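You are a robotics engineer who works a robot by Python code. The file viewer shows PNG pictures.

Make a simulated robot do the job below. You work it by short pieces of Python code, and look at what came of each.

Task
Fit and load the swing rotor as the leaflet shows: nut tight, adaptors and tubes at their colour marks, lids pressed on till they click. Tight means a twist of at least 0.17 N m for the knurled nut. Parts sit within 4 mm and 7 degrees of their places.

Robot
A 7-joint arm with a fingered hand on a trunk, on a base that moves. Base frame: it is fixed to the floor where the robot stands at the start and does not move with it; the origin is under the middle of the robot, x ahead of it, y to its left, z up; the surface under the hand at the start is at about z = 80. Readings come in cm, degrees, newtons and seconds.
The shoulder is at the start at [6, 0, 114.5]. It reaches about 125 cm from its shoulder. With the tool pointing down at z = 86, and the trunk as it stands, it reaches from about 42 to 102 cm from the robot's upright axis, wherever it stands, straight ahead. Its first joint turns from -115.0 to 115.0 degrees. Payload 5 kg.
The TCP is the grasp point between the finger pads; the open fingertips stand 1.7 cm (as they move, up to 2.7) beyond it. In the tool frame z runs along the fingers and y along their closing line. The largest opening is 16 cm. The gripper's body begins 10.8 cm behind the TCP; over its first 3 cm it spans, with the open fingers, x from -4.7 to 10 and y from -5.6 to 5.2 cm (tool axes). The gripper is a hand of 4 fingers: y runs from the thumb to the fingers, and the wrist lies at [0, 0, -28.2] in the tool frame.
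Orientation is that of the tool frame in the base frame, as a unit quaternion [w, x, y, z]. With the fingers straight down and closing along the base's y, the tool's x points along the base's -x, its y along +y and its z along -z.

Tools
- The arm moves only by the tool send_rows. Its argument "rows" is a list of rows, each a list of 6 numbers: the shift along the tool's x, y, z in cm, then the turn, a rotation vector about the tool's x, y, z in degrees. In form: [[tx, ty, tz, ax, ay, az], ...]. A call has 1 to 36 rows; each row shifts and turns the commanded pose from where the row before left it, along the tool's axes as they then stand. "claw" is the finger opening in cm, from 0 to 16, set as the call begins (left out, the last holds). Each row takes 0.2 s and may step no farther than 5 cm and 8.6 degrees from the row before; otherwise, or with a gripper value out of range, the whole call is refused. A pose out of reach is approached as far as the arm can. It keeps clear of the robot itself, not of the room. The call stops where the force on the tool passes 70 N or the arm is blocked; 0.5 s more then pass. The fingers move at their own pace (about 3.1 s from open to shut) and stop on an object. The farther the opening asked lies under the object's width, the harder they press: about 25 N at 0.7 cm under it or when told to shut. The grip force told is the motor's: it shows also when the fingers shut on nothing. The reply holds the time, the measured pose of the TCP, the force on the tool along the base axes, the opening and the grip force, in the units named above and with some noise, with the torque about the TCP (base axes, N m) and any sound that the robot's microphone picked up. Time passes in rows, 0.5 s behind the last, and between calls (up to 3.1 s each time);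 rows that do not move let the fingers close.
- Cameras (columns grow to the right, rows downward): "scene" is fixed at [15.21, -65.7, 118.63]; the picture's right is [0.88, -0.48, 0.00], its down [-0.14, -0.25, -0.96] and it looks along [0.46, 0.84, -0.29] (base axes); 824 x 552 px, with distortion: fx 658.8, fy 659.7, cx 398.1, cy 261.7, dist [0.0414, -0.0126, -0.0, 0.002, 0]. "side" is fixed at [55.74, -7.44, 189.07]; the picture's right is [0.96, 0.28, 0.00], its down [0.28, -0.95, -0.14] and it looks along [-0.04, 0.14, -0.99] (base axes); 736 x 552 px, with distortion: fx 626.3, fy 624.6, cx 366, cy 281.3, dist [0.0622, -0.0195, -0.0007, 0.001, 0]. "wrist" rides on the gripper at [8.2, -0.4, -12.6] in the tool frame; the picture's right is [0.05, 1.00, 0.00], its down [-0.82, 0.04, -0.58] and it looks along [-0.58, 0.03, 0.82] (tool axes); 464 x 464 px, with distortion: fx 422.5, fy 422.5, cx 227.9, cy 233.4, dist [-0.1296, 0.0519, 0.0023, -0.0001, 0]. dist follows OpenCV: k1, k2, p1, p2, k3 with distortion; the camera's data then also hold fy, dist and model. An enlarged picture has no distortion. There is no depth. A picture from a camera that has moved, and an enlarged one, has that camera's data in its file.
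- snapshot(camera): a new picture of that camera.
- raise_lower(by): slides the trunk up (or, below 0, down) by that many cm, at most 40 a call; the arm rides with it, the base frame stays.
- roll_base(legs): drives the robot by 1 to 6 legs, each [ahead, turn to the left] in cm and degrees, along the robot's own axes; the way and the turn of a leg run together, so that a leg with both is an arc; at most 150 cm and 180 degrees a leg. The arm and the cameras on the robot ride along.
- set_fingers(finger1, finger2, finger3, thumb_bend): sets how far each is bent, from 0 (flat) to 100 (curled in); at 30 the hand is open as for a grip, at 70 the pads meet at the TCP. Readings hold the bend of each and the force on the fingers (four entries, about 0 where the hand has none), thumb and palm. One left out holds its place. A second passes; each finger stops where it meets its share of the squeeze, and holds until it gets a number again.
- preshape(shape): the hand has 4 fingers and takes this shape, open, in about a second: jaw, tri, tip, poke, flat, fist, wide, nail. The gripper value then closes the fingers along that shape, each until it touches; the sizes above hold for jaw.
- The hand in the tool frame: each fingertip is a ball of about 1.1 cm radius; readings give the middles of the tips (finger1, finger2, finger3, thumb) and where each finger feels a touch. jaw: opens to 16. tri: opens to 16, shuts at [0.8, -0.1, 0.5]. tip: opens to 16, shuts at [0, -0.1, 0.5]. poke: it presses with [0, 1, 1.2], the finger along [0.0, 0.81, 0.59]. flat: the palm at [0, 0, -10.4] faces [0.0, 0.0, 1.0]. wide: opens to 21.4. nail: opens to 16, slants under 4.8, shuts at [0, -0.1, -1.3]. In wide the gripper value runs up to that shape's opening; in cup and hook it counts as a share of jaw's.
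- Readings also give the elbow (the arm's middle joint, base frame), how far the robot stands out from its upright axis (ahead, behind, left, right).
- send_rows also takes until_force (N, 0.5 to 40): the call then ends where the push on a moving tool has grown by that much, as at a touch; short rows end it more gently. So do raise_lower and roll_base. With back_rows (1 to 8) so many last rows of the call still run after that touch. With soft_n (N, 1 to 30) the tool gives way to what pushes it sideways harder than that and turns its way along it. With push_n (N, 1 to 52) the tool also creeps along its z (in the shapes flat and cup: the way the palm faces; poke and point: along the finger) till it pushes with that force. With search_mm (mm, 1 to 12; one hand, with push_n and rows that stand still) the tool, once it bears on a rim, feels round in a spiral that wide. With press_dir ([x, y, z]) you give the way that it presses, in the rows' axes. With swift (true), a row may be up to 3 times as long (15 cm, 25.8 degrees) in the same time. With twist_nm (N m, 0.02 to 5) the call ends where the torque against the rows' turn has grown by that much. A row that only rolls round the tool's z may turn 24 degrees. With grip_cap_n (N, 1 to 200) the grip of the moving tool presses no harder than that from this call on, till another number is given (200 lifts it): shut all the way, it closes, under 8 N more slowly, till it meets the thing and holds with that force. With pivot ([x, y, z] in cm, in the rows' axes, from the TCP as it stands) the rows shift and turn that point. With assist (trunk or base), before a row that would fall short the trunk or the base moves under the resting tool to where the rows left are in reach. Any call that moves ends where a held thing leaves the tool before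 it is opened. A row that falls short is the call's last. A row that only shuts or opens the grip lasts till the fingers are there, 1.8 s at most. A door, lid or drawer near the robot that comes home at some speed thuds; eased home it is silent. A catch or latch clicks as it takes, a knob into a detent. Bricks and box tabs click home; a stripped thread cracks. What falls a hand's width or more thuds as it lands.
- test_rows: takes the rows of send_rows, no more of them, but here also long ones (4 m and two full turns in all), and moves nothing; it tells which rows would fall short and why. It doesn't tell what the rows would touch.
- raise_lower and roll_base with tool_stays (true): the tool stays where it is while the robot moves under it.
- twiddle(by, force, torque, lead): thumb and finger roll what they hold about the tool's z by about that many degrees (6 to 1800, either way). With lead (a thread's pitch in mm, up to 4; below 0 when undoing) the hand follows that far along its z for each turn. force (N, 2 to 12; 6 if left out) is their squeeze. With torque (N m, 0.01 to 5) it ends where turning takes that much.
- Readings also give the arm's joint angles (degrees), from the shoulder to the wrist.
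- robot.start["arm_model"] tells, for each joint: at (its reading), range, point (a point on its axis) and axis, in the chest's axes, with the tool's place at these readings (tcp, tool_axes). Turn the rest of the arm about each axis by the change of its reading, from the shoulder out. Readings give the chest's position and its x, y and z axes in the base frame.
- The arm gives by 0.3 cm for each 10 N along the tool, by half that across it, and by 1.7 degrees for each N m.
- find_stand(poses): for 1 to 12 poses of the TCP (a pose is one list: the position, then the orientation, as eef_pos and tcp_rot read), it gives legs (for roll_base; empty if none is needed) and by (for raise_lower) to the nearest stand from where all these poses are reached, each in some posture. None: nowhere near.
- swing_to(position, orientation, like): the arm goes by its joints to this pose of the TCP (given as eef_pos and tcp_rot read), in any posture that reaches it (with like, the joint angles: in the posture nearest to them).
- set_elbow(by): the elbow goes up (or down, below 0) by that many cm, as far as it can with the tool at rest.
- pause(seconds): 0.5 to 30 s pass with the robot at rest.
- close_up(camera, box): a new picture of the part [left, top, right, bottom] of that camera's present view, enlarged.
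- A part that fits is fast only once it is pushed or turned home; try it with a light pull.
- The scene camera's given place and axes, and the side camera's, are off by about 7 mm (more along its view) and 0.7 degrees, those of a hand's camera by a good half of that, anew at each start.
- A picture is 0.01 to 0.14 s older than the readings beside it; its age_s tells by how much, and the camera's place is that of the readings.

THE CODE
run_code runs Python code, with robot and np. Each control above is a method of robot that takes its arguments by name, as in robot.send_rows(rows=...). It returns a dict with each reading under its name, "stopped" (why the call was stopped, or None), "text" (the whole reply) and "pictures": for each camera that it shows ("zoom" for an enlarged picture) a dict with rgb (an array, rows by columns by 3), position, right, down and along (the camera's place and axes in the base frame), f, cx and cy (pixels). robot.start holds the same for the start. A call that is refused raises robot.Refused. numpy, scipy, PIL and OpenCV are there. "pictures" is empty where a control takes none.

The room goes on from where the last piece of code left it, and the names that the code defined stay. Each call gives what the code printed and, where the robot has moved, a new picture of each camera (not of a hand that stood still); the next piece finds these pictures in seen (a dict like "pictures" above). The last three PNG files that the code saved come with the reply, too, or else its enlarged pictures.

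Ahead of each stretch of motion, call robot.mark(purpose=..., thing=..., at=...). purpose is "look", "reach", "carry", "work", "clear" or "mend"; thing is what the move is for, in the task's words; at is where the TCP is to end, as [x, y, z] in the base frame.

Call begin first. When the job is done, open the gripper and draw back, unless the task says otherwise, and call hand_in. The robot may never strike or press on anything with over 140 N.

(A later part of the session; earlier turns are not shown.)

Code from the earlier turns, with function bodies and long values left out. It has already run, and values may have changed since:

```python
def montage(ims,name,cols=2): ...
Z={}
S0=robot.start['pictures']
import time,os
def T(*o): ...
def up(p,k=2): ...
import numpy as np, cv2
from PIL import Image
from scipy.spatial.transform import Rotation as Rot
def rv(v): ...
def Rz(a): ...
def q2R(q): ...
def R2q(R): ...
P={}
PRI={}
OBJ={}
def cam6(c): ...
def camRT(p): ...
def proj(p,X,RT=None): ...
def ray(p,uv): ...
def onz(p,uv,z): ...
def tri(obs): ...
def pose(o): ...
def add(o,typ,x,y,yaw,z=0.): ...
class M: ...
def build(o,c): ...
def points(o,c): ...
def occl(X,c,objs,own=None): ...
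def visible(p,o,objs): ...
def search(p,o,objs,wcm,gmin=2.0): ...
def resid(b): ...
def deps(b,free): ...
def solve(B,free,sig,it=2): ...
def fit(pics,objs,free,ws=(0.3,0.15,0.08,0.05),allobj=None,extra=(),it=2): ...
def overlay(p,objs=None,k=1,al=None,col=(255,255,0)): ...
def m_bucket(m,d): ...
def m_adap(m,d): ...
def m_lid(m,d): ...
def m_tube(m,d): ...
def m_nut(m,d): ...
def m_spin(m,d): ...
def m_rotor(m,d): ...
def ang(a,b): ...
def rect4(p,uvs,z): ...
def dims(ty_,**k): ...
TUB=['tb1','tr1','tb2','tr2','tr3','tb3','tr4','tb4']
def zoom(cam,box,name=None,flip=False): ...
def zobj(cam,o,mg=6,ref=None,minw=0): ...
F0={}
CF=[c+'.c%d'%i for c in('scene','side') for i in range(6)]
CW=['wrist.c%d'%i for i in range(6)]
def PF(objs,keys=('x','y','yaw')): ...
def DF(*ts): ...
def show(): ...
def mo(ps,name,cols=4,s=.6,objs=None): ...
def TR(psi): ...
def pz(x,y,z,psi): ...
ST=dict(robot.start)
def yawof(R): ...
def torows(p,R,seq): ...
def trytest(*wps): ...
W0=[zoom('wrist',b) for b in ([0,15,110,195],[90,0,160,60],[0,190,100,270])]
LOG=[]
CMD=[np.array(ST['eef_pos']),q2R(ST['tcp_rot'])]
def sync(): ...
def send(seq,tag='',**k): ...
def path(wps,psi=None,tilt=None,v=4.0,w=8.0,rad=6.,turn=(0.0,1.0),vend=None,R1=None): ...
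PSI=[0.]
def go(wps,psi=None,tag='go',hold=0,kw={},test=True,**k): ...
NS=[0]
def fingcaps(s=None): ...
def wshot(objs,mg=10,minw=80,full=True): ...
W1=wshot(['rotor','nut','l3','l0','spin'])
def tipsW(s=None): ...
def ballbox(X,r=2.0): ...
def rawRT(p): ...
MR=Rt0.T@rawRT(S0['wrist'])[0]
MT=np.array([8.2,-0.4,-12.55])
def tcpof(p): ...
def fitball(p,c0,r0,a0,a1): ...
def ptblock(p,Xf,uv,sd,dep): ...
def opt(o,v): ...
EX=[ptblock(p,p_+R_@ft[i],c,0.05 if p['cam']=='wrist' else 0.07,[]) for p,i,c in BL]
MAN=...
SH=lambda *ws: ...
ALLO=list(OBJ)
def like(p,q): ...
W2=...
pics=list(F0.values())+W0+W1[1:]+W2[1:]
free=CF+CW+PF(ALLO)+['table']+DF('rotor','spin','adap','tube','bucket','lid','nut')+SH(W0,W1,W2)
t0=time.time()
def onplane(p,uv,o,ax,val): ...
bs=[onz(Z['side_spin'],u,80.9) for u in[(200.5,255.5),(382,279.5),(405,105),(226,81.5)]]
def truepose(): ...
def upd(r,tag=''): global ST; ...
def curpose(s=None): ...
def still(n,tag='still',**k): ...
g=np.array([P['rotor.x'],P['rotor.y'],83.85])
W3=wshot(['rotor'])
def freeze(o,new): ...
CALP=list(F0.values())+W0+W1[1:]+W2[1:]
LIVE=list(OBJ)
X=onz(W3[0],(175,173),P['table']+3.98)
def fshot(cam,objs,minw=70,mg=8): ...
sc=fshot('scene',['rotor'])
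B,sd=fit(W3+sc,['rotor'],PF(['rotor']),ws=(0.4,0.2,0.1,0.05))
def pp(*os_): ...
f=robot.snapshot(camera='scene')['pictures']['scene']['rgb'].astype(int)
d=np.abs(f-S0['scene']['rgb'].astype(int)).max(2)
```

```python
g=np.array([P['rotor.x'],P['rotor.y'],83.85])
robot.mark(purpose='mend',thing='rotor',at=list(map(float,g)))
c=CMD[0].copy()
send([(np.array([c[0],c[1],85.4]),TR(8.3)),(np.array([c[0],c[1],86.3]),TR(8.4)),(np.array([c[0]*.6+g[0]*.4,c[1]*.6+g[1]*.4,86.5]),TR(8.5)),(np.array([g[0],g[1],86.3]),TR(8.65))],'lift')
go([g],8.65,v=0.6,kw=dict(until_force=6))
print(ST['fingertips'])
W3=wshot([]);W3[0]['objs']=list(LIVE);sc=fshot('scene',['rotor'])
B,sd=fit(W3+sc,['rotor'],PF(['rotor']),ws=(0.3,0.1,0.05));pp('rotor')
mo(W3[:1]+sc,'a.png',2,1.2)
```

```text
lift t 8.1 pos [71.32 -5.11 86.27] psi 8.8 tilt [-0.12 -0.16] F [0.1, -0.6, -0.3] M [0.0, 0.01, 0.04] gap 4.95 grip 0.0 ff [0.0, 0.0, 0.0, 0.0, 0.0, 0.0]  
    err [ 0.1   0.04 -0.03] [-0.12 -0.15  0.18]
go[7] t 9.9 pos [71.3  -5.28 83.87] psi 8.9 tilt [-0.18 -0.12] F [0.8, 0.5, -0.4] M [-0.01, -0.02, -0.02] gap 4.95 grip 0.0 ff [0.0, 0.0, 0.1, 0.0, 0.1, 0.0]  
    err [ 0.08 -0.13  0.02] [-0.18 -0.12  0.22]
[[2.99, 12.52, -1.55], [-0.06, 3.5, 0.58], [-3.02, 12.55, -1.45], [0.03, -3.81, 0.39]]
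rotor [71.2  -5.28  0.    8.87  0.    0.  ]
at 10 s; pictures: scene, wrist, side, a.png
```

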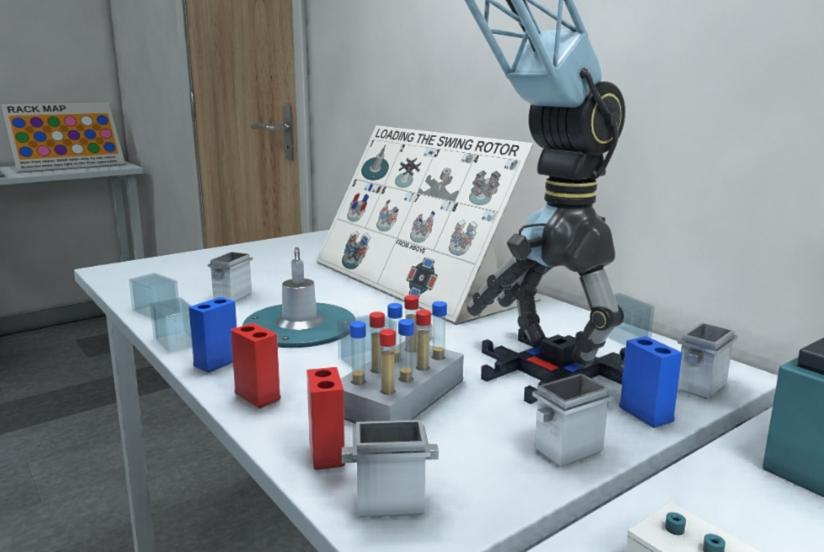

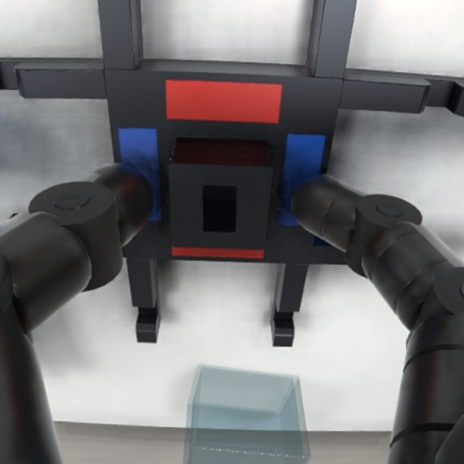

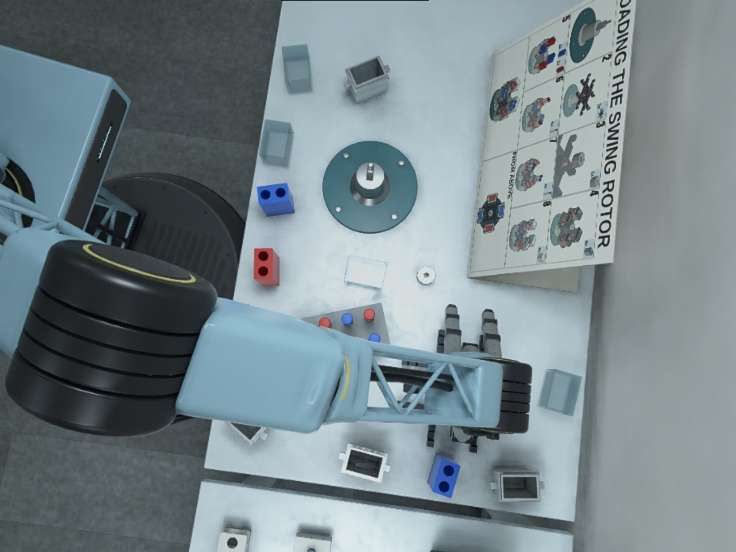

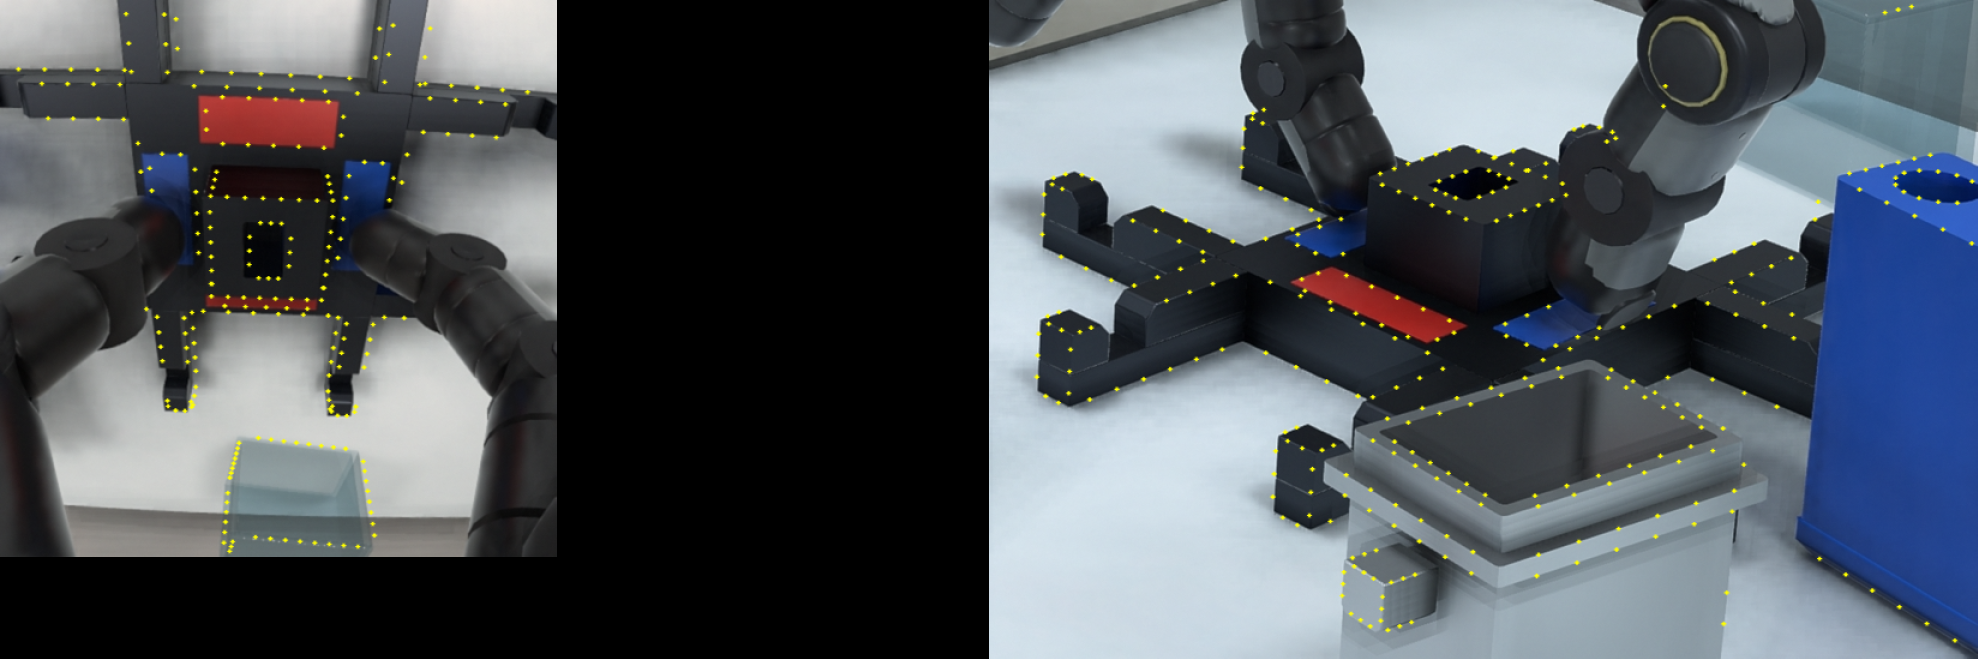

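```python
def dev(r):
    return np.array(r['eef_pos'])-CMD[0],np.degrees(Rot.from_matrix(q2R(r['tcp_rot'])@CMD[1].T).as_rotvec())
print('reading',dev(ST), ST['joint angles'])
print('seen',tcpof(seen['wrist'])[0]-CMD[0],'shot',tcpof(W3[0])[0]-CMD[0])
robot.mark(purpose='reach',thing='rotor',at=list(map(float,CMD[0])))
still(1,'close',claw=2.4)
print('reading',dev(ST),ST['fingertips'], ST['joint angles'])
```

```text
reading (array([0.16, 0.01, 0.  ]), array([-0.23, -0.02,  0.18])) [14.8, 49.7, 15.9, 91.0, -18.6, 41.8, -89.2]
seen [ 0.08 -0.13  0.02] shot [ 0.08 -0.13  0.02]
close t 11.9 pos [71.2  -5.13 83.87] psi 8.9 tilt [-0.08 -0.01] F [-0.3, -0.6, -1.7] M [0.02, 0.04, 0.01] gap 2.99 grip 22.7 ff [0.0, 21.6, 0.0, 0.0, 22.0, 0.0]  
   > mean force: [0.22, -0.57, -0.4]
   > touch: [-, [-0.06, 1.48, 0.47], -, [0.02, -1.75, 0.49]]
    err [-0.01  0.02  0.02] [-0.08 -0.01  0.24]
reading (array([ 0.11, -0.02, -0.02]), array([-0.11, -0.01,  0.18])) [[3.05, 9.43, 0.46], [-0.02, 2.41, 0.52], [-2.96, 9.59, 0.39], [-0.01, -2.71, 0.41]] [15.0, 49.7, 16.0, 91.1, -18.5, 41.8, -89.3]
at 12 s; pictures: scene, wrist, side
```

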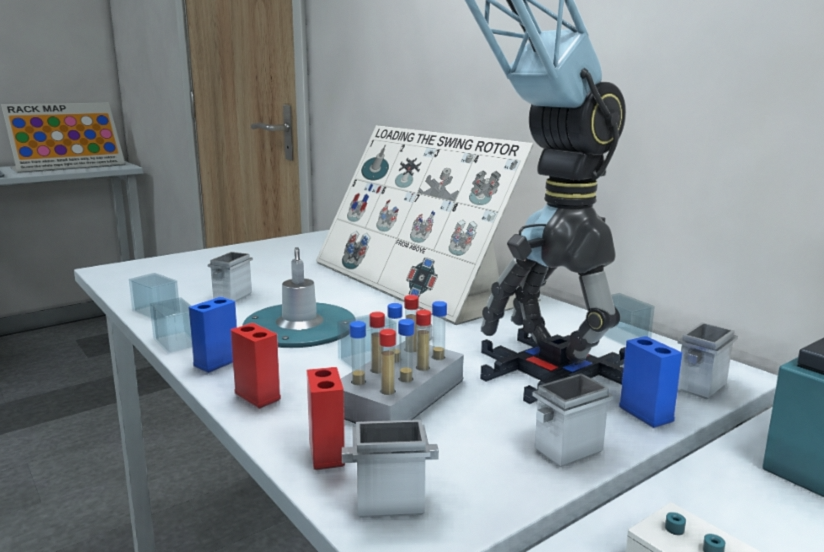

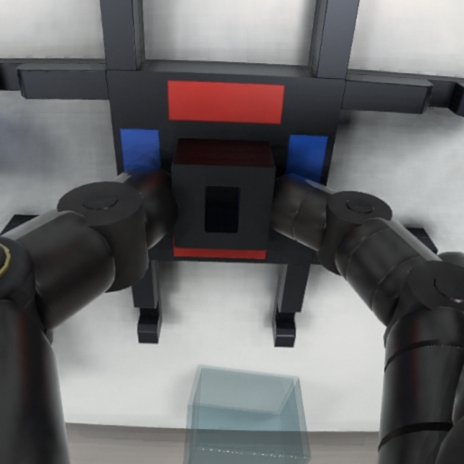

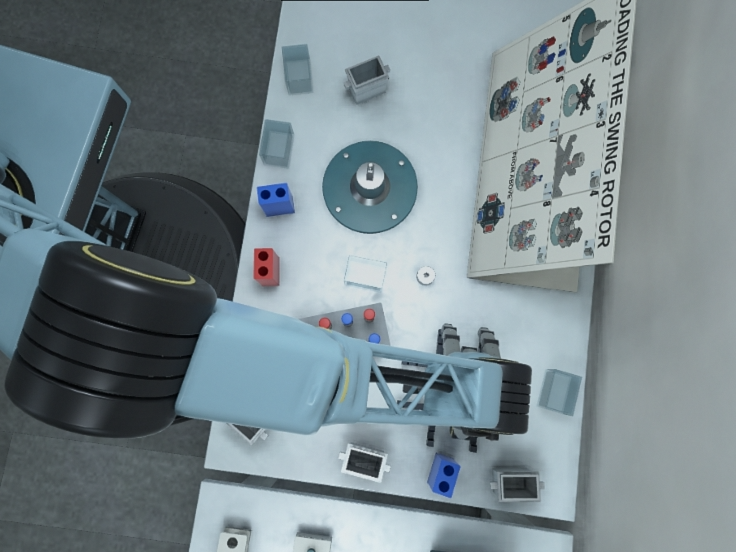

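```python
for p in S0.values(): p.pop('_R',None)
print('leaflet',tri([(S0['scene'],(457,321)),(S0['side'],(469,277))]),tri([(S0['scene'],(534,143)),(S0['side'],(612,263))]),onz(S0['scene'],(318,262),80))
print(ST['bend'])
SP=np.array([P['spin.x'],P['spin.y']])
c=CMD[0].copy()
robot.mark(purpose='carry',thing='rotor',at=[float(SP[0]),float(SP[1]),90.7])
go([(c[0],c[1],99.5),(SP[0],SP[1],99.5),(SP[0],SP[1],96.9)],-81.6,turn=(0.2,0.92),v=3.5,w=7,rad=7,hold=2)
print(dev(ST),ST['fingertips'],ST['joint angles'],ST['bend'])
```

```text
leaflet (array([68.36, 14.08, 80.54]), [0.06, 0.06]) (array([ 82.87,  16.06, 106.44]), [0.04, 0.04]) [62.33 55.82 80.  ]
[26.0, 64.0, 26.0, 62.0]
go[22] t 17.1 pos [47.2  25.08 96.79] psi -81.7 tilt [-0.2  -0.06] F [0.0, -0.2, -6.0] M [-0.02, 0.0, 0.01] gap 2.97 grip 20.5 ff [0.0, 17.7, 0.1, 0.1, 17.7, 0.0]  
   > mean force: [-0.1, 0.38, -5.8]
   > touch: [-, [-0.05, 1.71, 0.6], -, [0.05, -1.7, 0.37]]
    err [ 0.04 -0.   -0.11] [-0.2  -0.06 -0.12]
(array([ 0.16,  0.03, -0.01]), array([-0.16, -0.01, -0.12])) [[3.05, 9.43, 0.46], [-0.01, 2.4, 0.65], [-3.02, 9.55, 0.44], [-0.01, -2.71, 0.41]] [-24.6, 23.0, 2.9, 119.1, -2.1, 37.9, 20.7] [26.0, 64.0, 27.0, 62.0]
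at 17 s; pictures: scene, wrist, side
```

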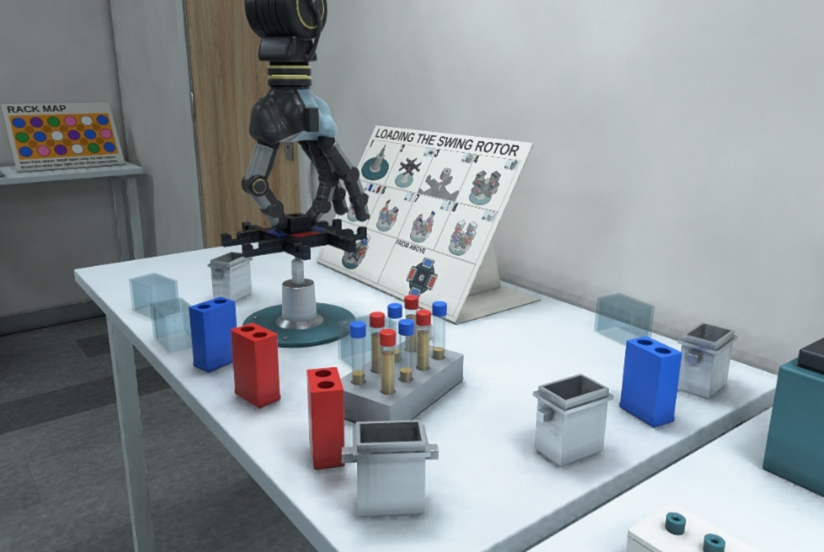

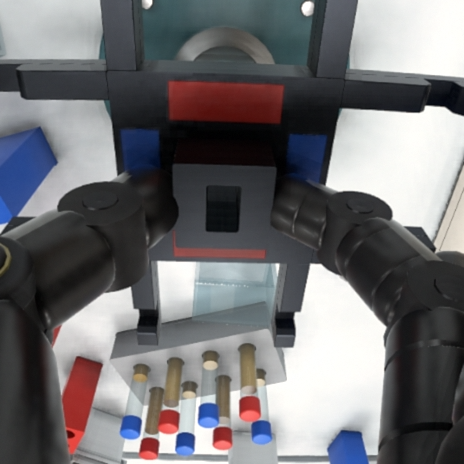

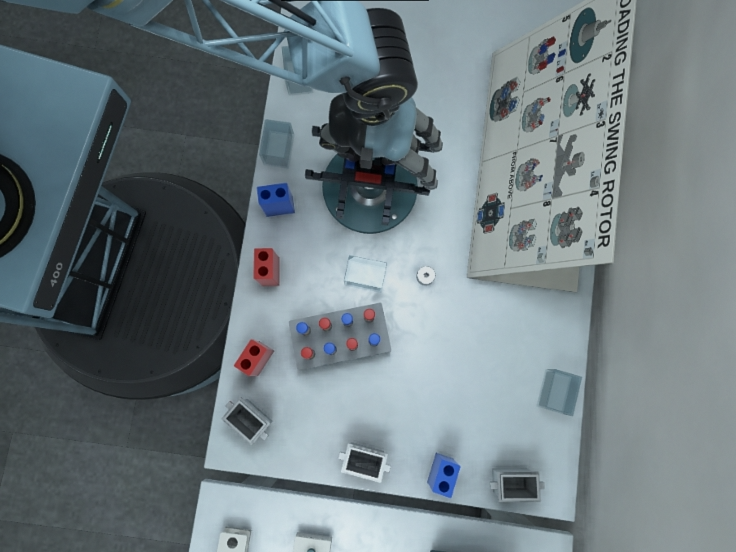

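```python
def wshot(objs,mg=10,minw=80):
    NS[0]+=1;sh='s%d'%NS[0]
    f=robot.snapshot(camera='wrist')['pictures']['wrist'];f['cam']='wrist';out=[f]
    for o in objs:
        p=zobj('wrist',o,mg,f,minw)
        if p is not None: out.append(p)
    for p in out: p['shot']=sh;p['objs']=list(LIVE);p['caps']=fingcaps();p['tcp']=tcpof(f);p['cmd']=(CMD[0].copy(),CMD[1].copy());p['rd']=(np.array(ST['eef_pos']),q2R(ST['tcp_rot']))
    for i in range(6): P[sh+'.c%d'%i]=0.;PRI[sh+'.c%d'%i]=(0,0.07 if i<3 else 0.07)
    return out
def setpose(o,R,t):
    y=float(np.degrees(np.arctan2(R[1,0]-R[0,1],R[0,0]+R[1,1])));v=np.degrees(Rot.from_matrix(R@Rz(y).T).as_rotvec())
    P[o+'.x'],P[o+'.y'],P[o+'.z']=t[0],t[1],t[2]-P['table'];P[o+'.yaw']=y;P[o+'.rx']=v[0];P[o+'.ry']=v[1]
K6=('x','y','z','yaw','rx','ry')
setpose('rotor',Rz(-81.6),np.array([SP[0],SP[1],96.85-3.93]))
W4=wshot(['rotor',[[44,-3,90],[56,2,90],[46,-7,90],[56,-1,84],[44,-3,84]],'aB1','aR1'])
W4+=[like(zoom('wrist',b),W4[0]) for b in([150,70,300,270],[90,0,360,80])]
sc=fshot('scene',['rotor','spin']);si=fshot('side',['rotor'])
B,sd=fit(W4[1:]+sc+si,['rotor'],PF(['rotor'],K6),ws=(0.35,0.2))
B,sd=fit(W4[1:]+sc+si,['rotor','spin','aB1','aR1']+TUB,PF(['rotor'],K6)+SH(W4),ws=(0.15,0.08,0.05));pp('rotor','spin');print(cam6(W4[0]['shot']),sd)
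mo(W4[1:],'a.png',3,1.1);mo(sc+si,'b.png',2,1.1)
```

```text
rotor [ 47.13  25.18  13.01 -81.64  -0.77   0.76]
spin [47.16 25.08  0.   98.4   0.    0.  ]
[ 0.05  0.02 -0.03  0.08 -0.03  0.03] {'rotor.x': np.float64(0.006919736412408074), 'rotor.y': np.float64(0.008504055635613789), 'rotor.z': np.float64(0.005513260646327754), 'rotor.yaw': np.float64(0.04173543773149693), 'rotor.rx': np.float64(0.051586791466055514), 'rotor.ry': np.float64(0.04591570828462361), 's5.c0': np.float64(0.015340521678486818), 's5.c1': np.float64(0.015317946845232485), 's5.c2': np.float64(0.013039580847852662), 's5.c3': np.float64(0.024893034078717735), 's5.c4': np.float64(0.03087816710011945), 's5.c5': np.float64(0.02761703284180644)}
at 17 s; pictures: a.png, b.png
```

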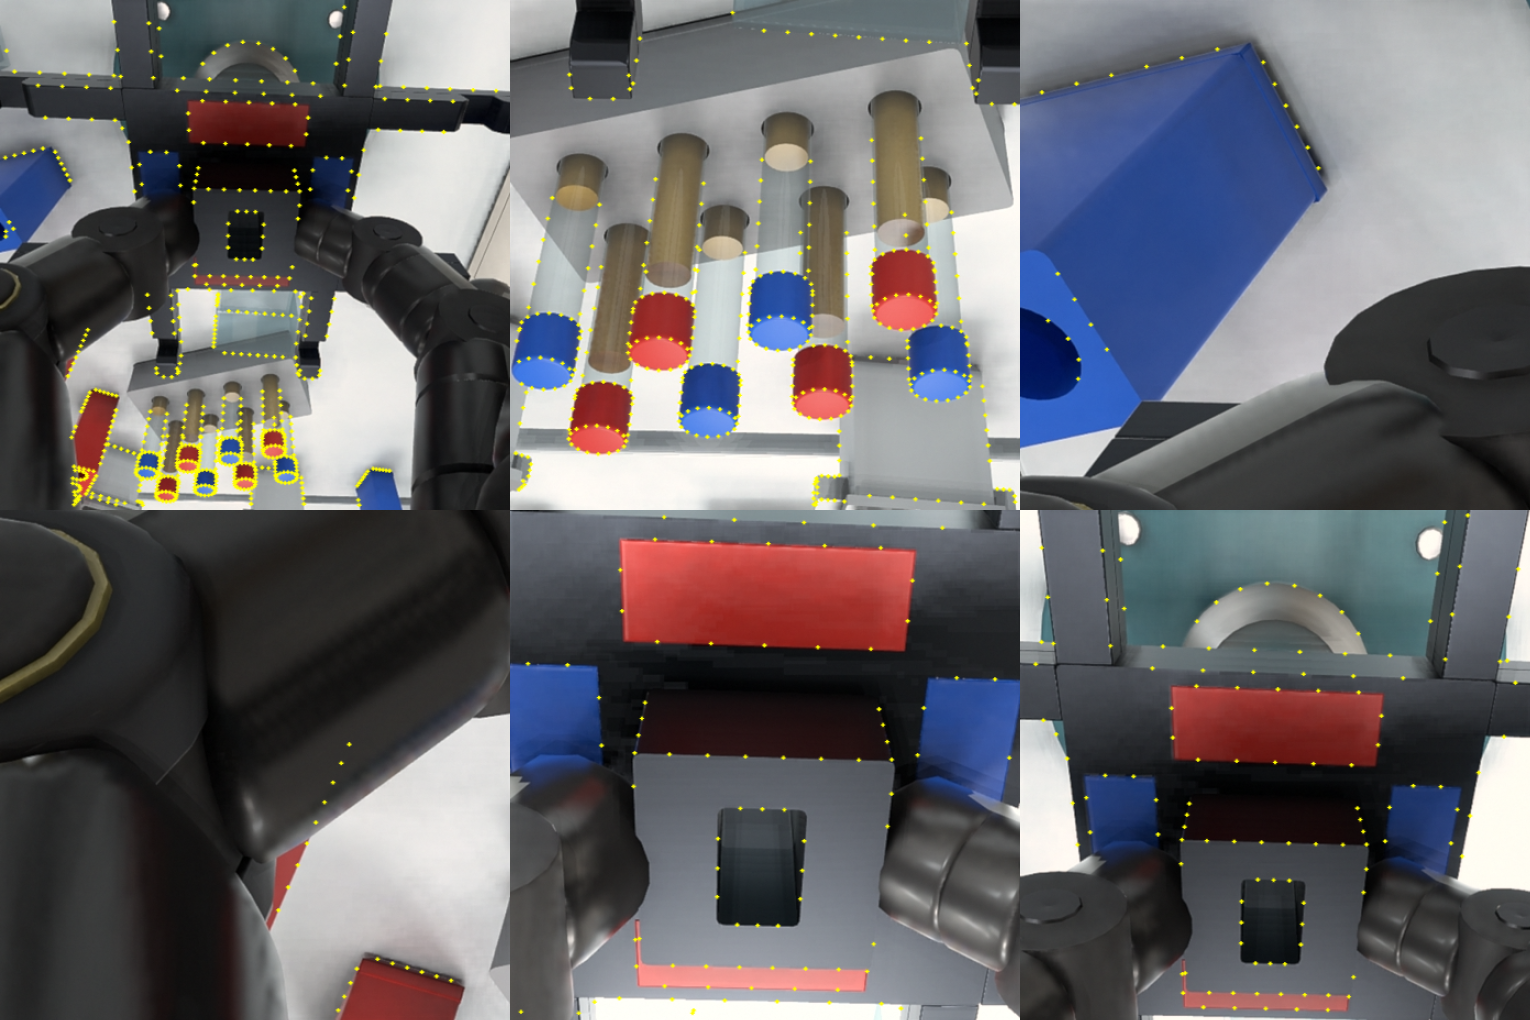

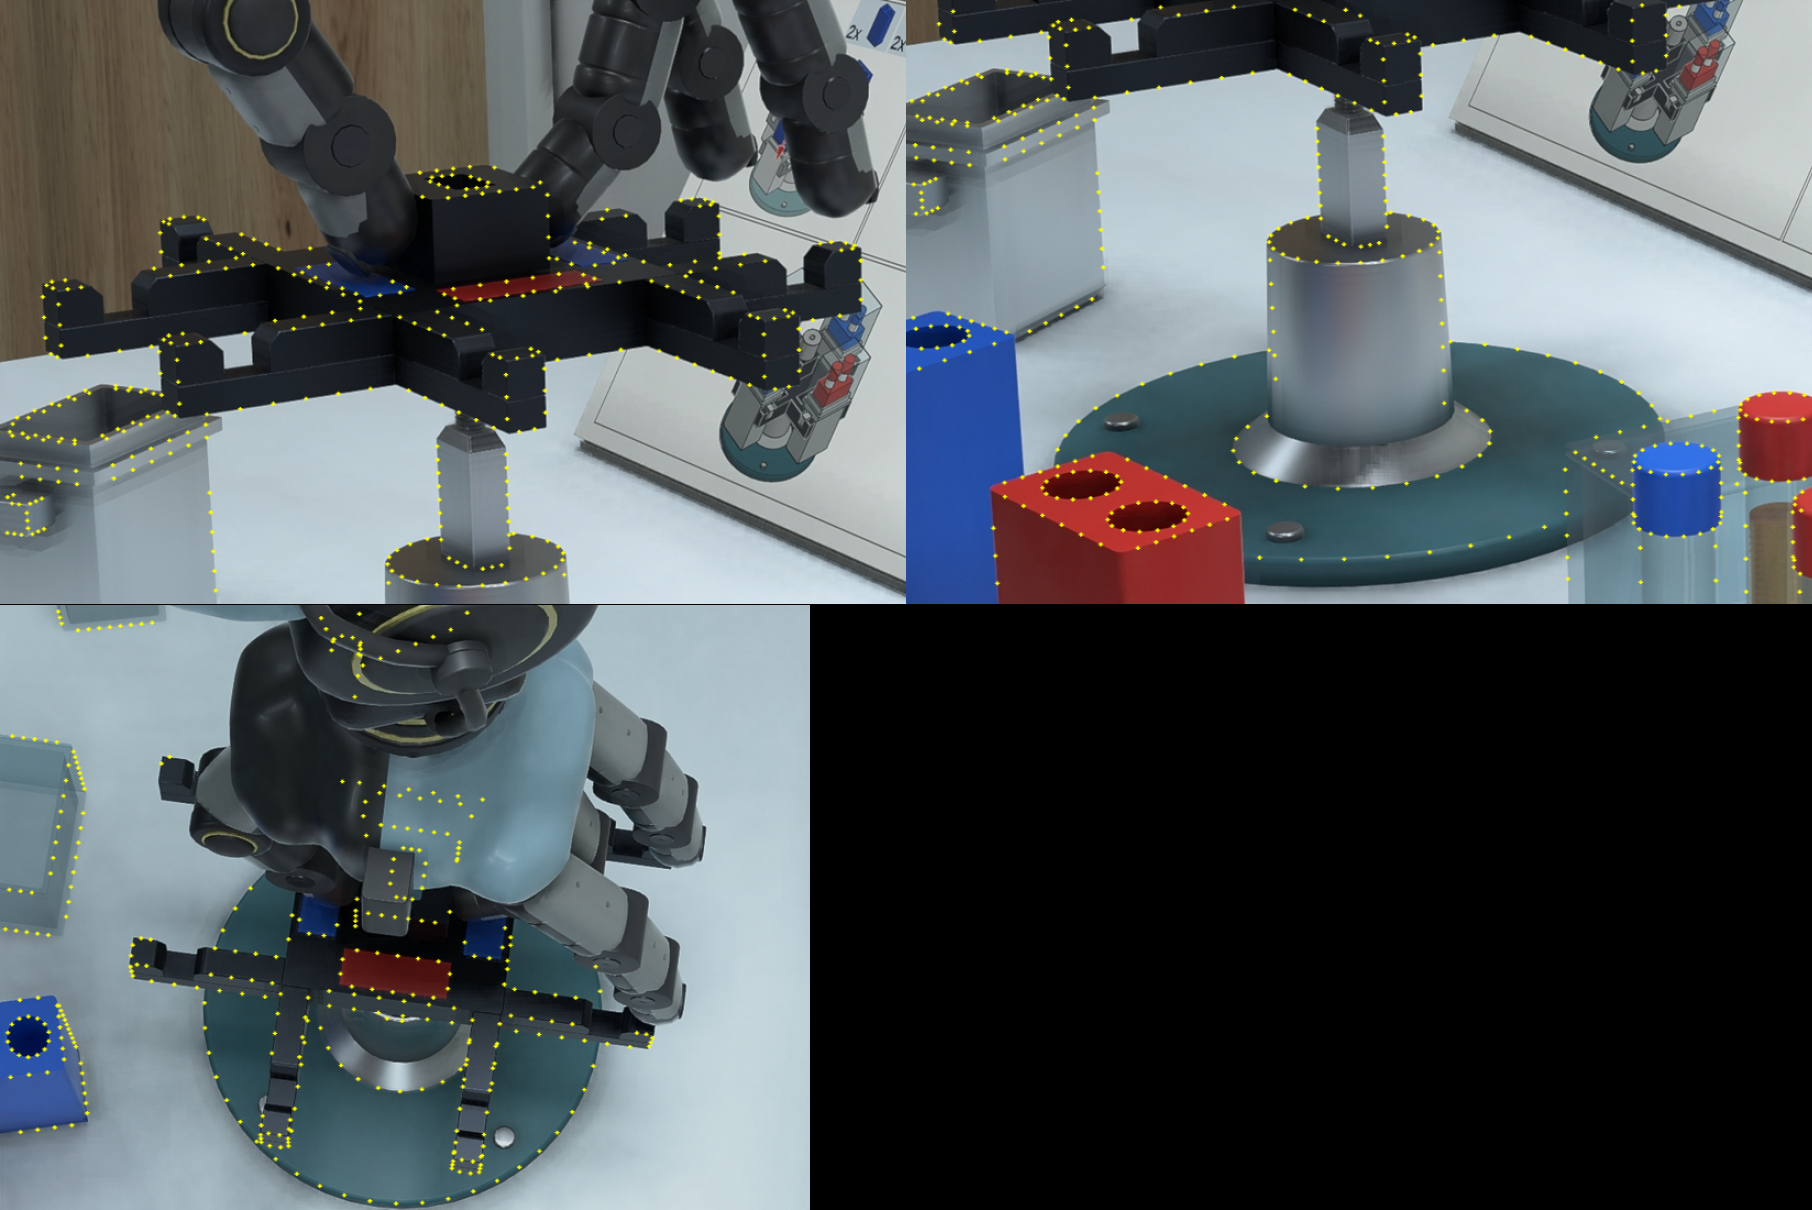

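```python
def held(o):
    R,t=pose(o);return CMD[1].T@R,CMD[1].T@(t-CMD[0])
def cmdfor(H,R,t):
    Rc=R@H[0].T;return np.array(t)-Rc@H[1],Rc
def lower(H,R,xy,zs,tag='lower',**k):
    seq=[cmdfor(H,R,[xy[0],xy[1],P['table']+z]) for z in zs]
    r=send(seq,tag,**k);y=yawof(CMD[1]);PSI[0]=y+360*round((PSI[0]-y)/360);return r
H=held('rotor');print(H[1])
lower(H,Rz(-81.6),SP,list(np.arange(12.6,7.2,-0.5))+[7.2,6.9,6.7,6.5,6.35],until_force=9)
setpose('rotor',Rz(-81.6),np.array([SP[0],SP[1],curpose()[0][2]-H[1][2]]))
sc=fshot('scene',['rotor','spin']);si=fshot('side',['rotor'])
B,sd=fit(sc+si,['rotor'],PF(['rotor'],K6),ws=(0.3,0.15,0.06));pp('rotor')
mo(sc,'b.png',2,1.1)
```

```text
[ 0.1  -0.02  3.97]
lower t 21.0 pos [47.1  24.83 90.56] psi -81.8 tilt [ 0.7  -0.55] F [0.4, -0.2, -4.1] M [-0.03, -0.01, 0.01] gap 2.99 grip 20.9 ff [0.1, 18.6, 0.0, 0.1, 18.9, 0.1] STOP: stopped in row 16: the force on the tool changed by as much as was asked; the commanded pose now lies on the row's line, as far along as the tool got
   > touch: [-, [-0.03, 1.7, 0.59], -, [-0.02, -1.66, 0.46]]
   > stopped in row 16: the force on the tool changed by as much as was asked; the commanded pose now lies on the row's line, as far along as the tool got
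rotor [ 47.12  25.04   6.81 -81.66  -0.06   0.  ]
at 21 s; pictures: scene, wrist, side, b.png
```

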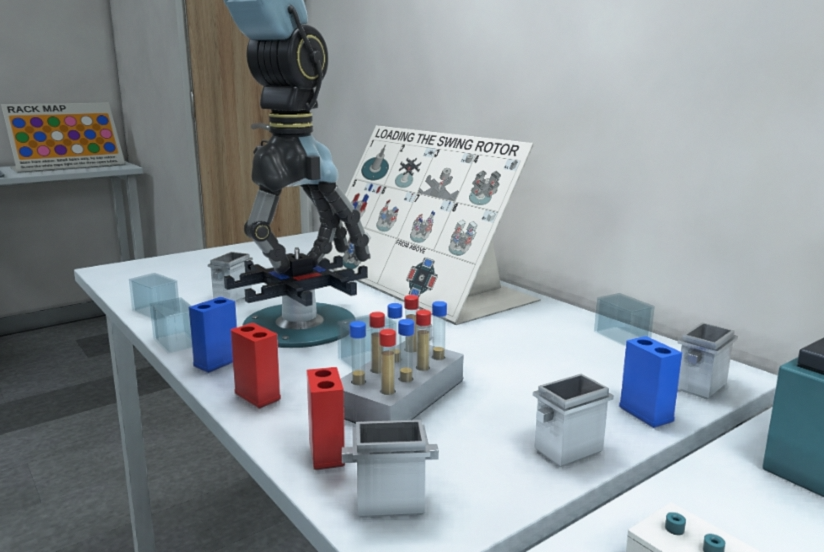

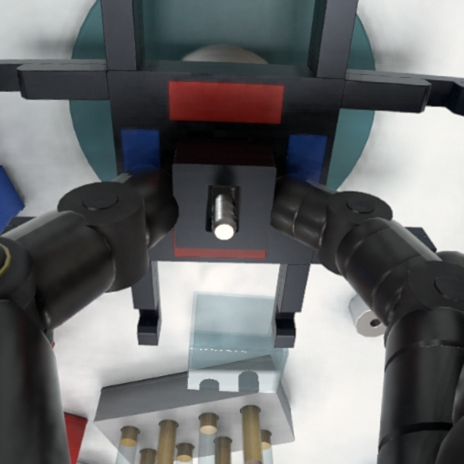

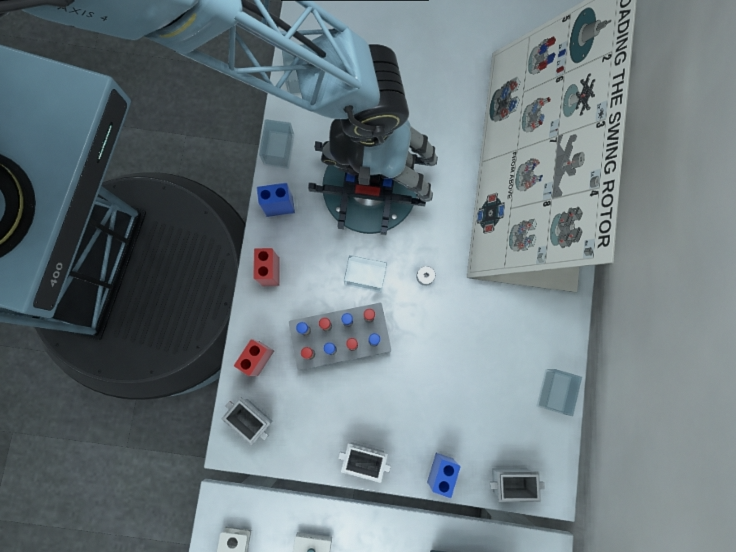

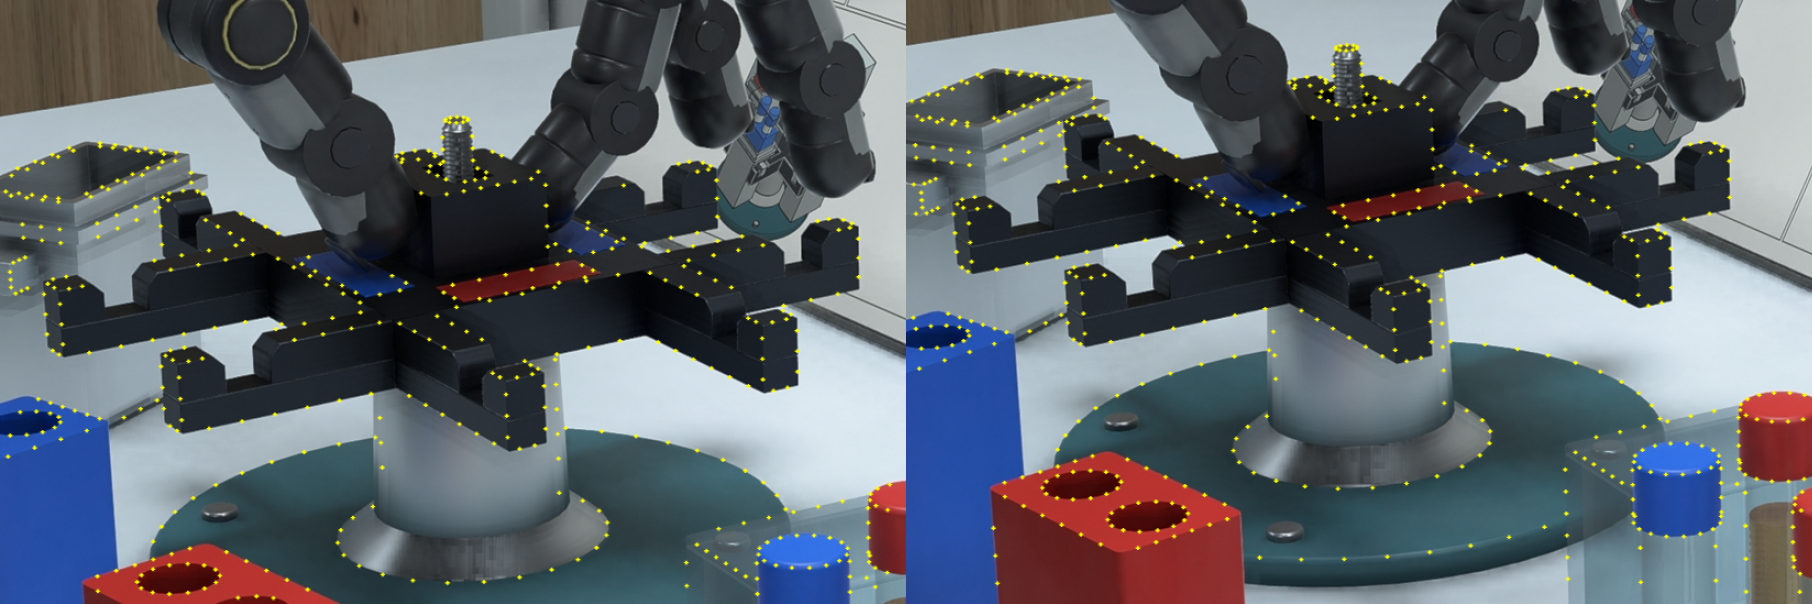

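```python
CMD[0],CMD[1]=cmdfor(H,Rz(-81.6),[SP[0],SP[1],P['table']+6.75])
def meas():
    p,R=curpose();p2=np.array(ST['eef_pos']);R2=q2R(ST['tcp_rot'])
    return (p+p2)/2,Rot.from_rotvec(Rot.from_matrix(R2@R.T).as_rotvec()/2).as_matrix()@R
def blend(k):
    p,R=meas();CMD[0]=CMD[0]+k*(p-CMD[0]);CMD[1]=Rot.from_rotvec(k*Rot.from_matrix(R@CMD[1].T).as_rotvec()).as_matrix()@CMD[1]
import re
def send(seq,tag='',**k):
    rows=torows(CMD[0],CMD[1],seq)
    r=robot.send_rows(rows=rows,**k);upd(r,tag);p,R=meas()
    if k.get('push_n') or k.get('soft_n'): CMD[0],CMD[1]=p,R
    elif r['stopped']:
        al=[(CMD[0],CMD[1])]+list(seq);best=None
        m=re.search(r'row (\d+)',r['stopped']);n=int(m.group(1)) if m else len(seq)
        for i in range(min(n,len(seq))):
            a,b=al[i],al[i+1];d=b[0]-a[0];u=np.clip((p-a[0])@d/max(d@d,1e-9),0,1);q=a[0]+u*d;e=np.linalg.norm(q-p)
            if best is None or e<=best[0]: best=(e,q,Rot.from_rotvec(u*Rot.from_matrix(b[1]@a[1].T).as_rotvec()).as_matrix()@a[1])
        CMD[0],CMD[1]=(best[1],best[2]) if best[0]<0.6 else (p,R)
    else:
        CMD[0]=np.array(seq[-1][0],float);CMD[1]=seq[-1][1]
        print('    err',p-CMD[0],np.degrees(Rot.from_matrix(R@CMD[1].T).as_rotvec()))
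        if np.linalg.norm(r['ft_force'])<2.5: blend(0.4)
    y=yawof(CMD[1]);PSI[0]=y+360*round((PSI[0]-y)/360)
    return r
def go(wps,psi=None,tag='go',hold=0,pre=0,kw={},test=True,**k):
    seq,p1=path(wps,psi,**k);seq=[(CMD[0],CMD[1])]*pre+seq+[seq[-1]]*hold
    if test:
        t=robot.test_rows(rows=torows(CMD[0],CMD[1],seq if len(seq)<=36 else seq[::2]+seq[-1:]))['text']
        if 'every row is in reach' not in t: print(t);raise RuntimeError('reach')
    while seq:
        r=send(seq[:36],tag+'[%d]'%len(seq),**kw);seq=seq[36:]
        if r['stopped']: break
    y=yawof(CMD[1]);PSI[0]=y+360*round((p1-y)/360)
    return r
def mark(pu,th,at): robot.mark(purpose=pu,thing=th,at=[round(float(v),2) for v in at])
W5=wshot([[[45,23,90],[49,27,92.5],[49,23,90],[45,27,92.5]],'l0','nut']);W5+=[like(zoom('wrist',[60,0,400,90]),W5[0])]
c=CMD[0].copy()
mark('clear','rotor',c+[0,0,5])
still(1,'open',claw=4.7)
n=np.array([P['nut.x'],P['nut.y'],81.85])
mark('reach','knurled nut',n)
go([(c[0],c[1],97),(n[0],n[1],96),n+[0,0,3.2]],-145,turn=(0.15,0.8),rad=6,hold=1)
W6=wshot(['nut','l0','rotor','spin']);sc=fshot('scene',['rotor']);si=fshot('side',['rotor','nut'])
B,sd=fit(sc+si[:1],['rotor'],PF(['rotor'],K6),ws=(0.15,0.06));pp('rotor')
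B,sd=fit(W6+si[1:],['nut','l0','rotor'],PF(['nut'])+SH(W6),ws=(0.3,0.12,0.06));pp('nut','nut_0');print(cam6(W6[0]['shot']))
mo(W6+si[1:],'a.png',3,1.1)
```

```text
open t 22.7 pos [47.1  24.85 90.54] psi -81.8 tilt [ 0.72 -0.53] F [0.2, -0.2, -0.5] M [-0.01, 0.01, 0.01] gap 4.87 grip 0.1 ff [0.1, 0.1, 0.0, 0.0, 0.1, 0.0]  
   > mean force: [-0.3, -0.22, -0.02]
    err [ 0.   -0.06 -0.05] [-0.07  0.27 -0.17]
go[15] t 25.9 pos [60.89 12.15 85.02] psi -144.9 tilt [-0.39  0.04] F [0.2, 0.6, -0.4] M [0.01, -0.02, -0.01] gap 4.87 grip 0.0 ff [0.1, 0.1, 0.0, 0.0, 0.0, 0.0]  
    err [-0.03 -0.02 -0.05] [-0.38  0.02  0.15]
rotor [ 47.12  25.05   6.81 -81.67  -0.05   0.01]
nut [61.01 12.18  0.    0.    0.    0.  ]
nut_0 [60.98 12.15  0.    0.    0.    0.  ]
[ 0.11 -0.11  0.02  0.04  0.02 -0.02]
at 26 s; pictures: scene, wrist, side
```

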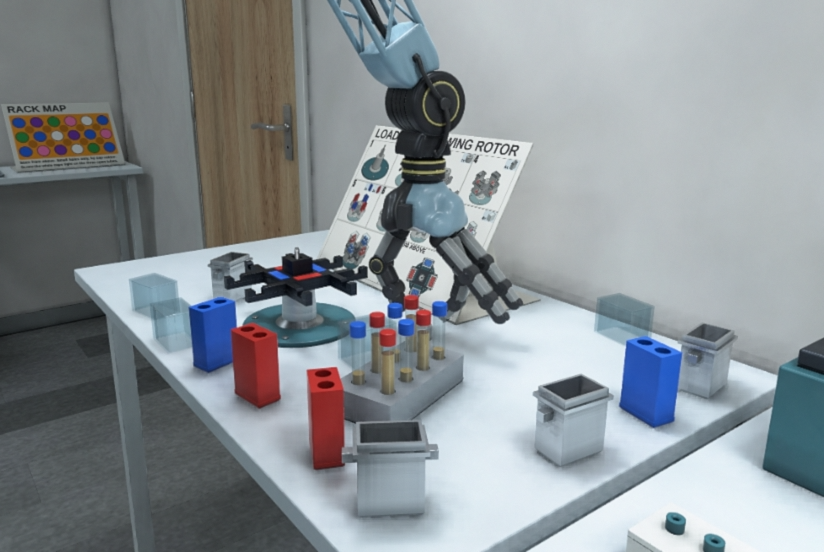

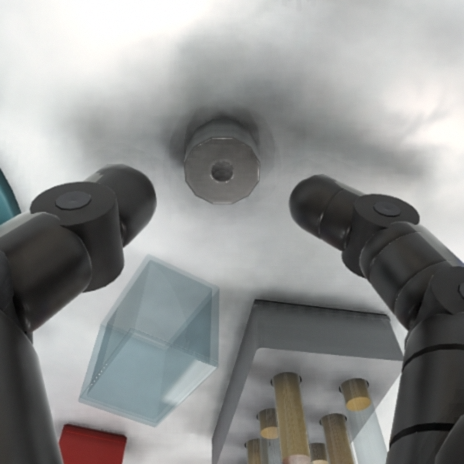

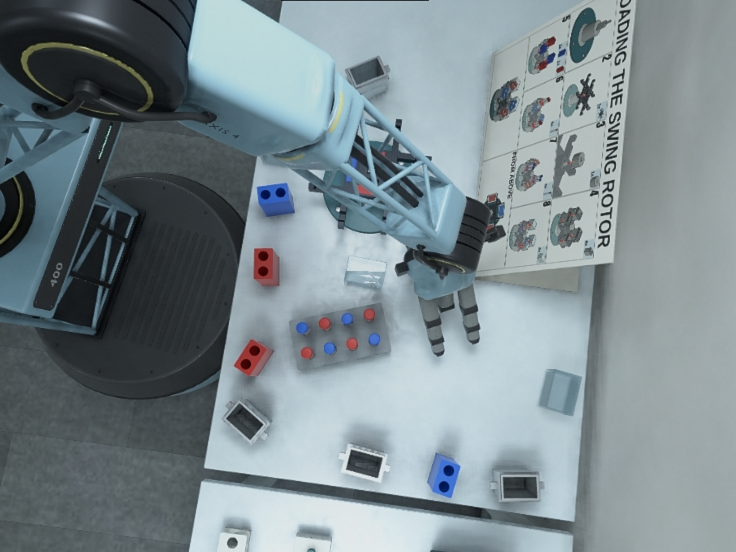

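```python
print(os.getcwd())
zt=P['table']+2.0
vs=[onz(W0[1],u,zt) for u in[(118,179),(131,126),(168,93),(219,89),(268,113),(302,160),(313,217),(298,268),(261,298),(212,302),(164,278),(129,233)]]
cc=np.mean(vs,0);an=np.array([ang(cc,v) for v in vs]);print(cc,np.round(an%30,1),np.mean([np.linalg.norm(v-cc) for v in vs]))
va=np.degrees(np.angle(np.exp(1j*np.radians(an*12)).mean()))/12
ps=min([va+15+30*k for k in range(-12,12)],key=lambda a:abs(a+145));print(va,ps)
def imgpose(W):
    R,t=camRT(W[0]);c=cam6('wrist');Rn=R@rv(c[3:]).T;tn=t-Rn@c[:3];Rt=Rn@MR.T;return tn-Rt@MT,Rt
p,R=imgpose(W6);print(p-CMD[0],np.degrees(Rot.from_matrix(R@CMD[1].T).as_rotvec()))
mo(W6+si[1:],'n1.png',3,1.1)
```

```text
/workdir/runs/start0
[61.01 12.14 81.92] [22.6 21.8 22.  21.9 22.4 22.7 22.1 21.6 22.  21.9 21.7 21.8] 1.5811365635831738
-7.967090343403444 -142.96709034340344
[ 0.06 -0.04 -0.1 ] [-0.23 -0.01  0.11]
at 26 s; pictures: none, as the robot has not moved
```

```python
def montage(ims,name,cols=2):
    h=max(i.shape[0] for i in ims); w=max(i.shape[1] for i in ims);cols=min(cols,len(ims))
    rows=(len(ims)+cols-1)//cols
    A_=np.zeros((rows*h,cols*w,3),np.uint8)
    for k,i in enumerate(ims):
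        A_[(k//cols)*h:(k//cols)*h+i.shape[0],(k%cols)*w:(k%cols)*w+i.shape[1]]=i
    s=min(1,1900/max(A_.shape[:2]))
    if s<1: A_=cv2.resize(A_,None,fx=s,fy=s,interpolation=cv2.INTER_AREA)
    Image.fromarray(A_).save(name)
def mo(ps,name,cols=4,s=1,objs=None,h=None):
    ims=[]
    for p in ps:
        im=overlay(p,objs);k=s if h is None else h/im.shape[0]
        ims.append(cv2.resize(im,None,fx=k,fy=k,interpolation=cv2.INTER_AREA if k<1 else cv2.INTER_CUBIC))
    montage(ims,name,cols)
CMD[0],CMD[1]=p,R
n=np.array([P['nut.x'],P['nut.y'],81.9])
go([n],-143,v=0.6,kw=dict(until_force=5))
W7=wshot(['nut','l0'])
B,sd=fit(W7,['nut','l0']+TUB,PF(['nut'])+SH(W7),ws=(0.3,0.12,0.06));pp('nut','nut_0');print(cam6(W7[0]['shot']))
p,R=imgpose(W7);print(p,R.T@(pose('nut')[1]-p))
mo(W7,'a.png',3,1.2)
```

```text
go[8] t 27.9 pos [60.99 12.36 82.07] psi -142.9 tilt [-0.17 -0.24] F [0.7, 0.2, -0.9] M [0.03, 0.04, -0.02] gap 4.87 grip 0.0 ff [0.0, 0.0, 0.1, 0.0, 0.1, 0.1]  
    err [0.03 0.08 0.21] [-0.12 -0.19  0.04]
nut [61.   12.22  0.    0.    0.    0.  ]
nut_0 [60.98 12.15  0.    0.    0.    0.  ]
[ 0.11 -0.02 -0.    0.01  0.04 -0.01]
[61.08 12.27 82.06] [-0.11 -0.02  2.14]
at 28 s; pictures: scene, wrist, side, a.png
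```

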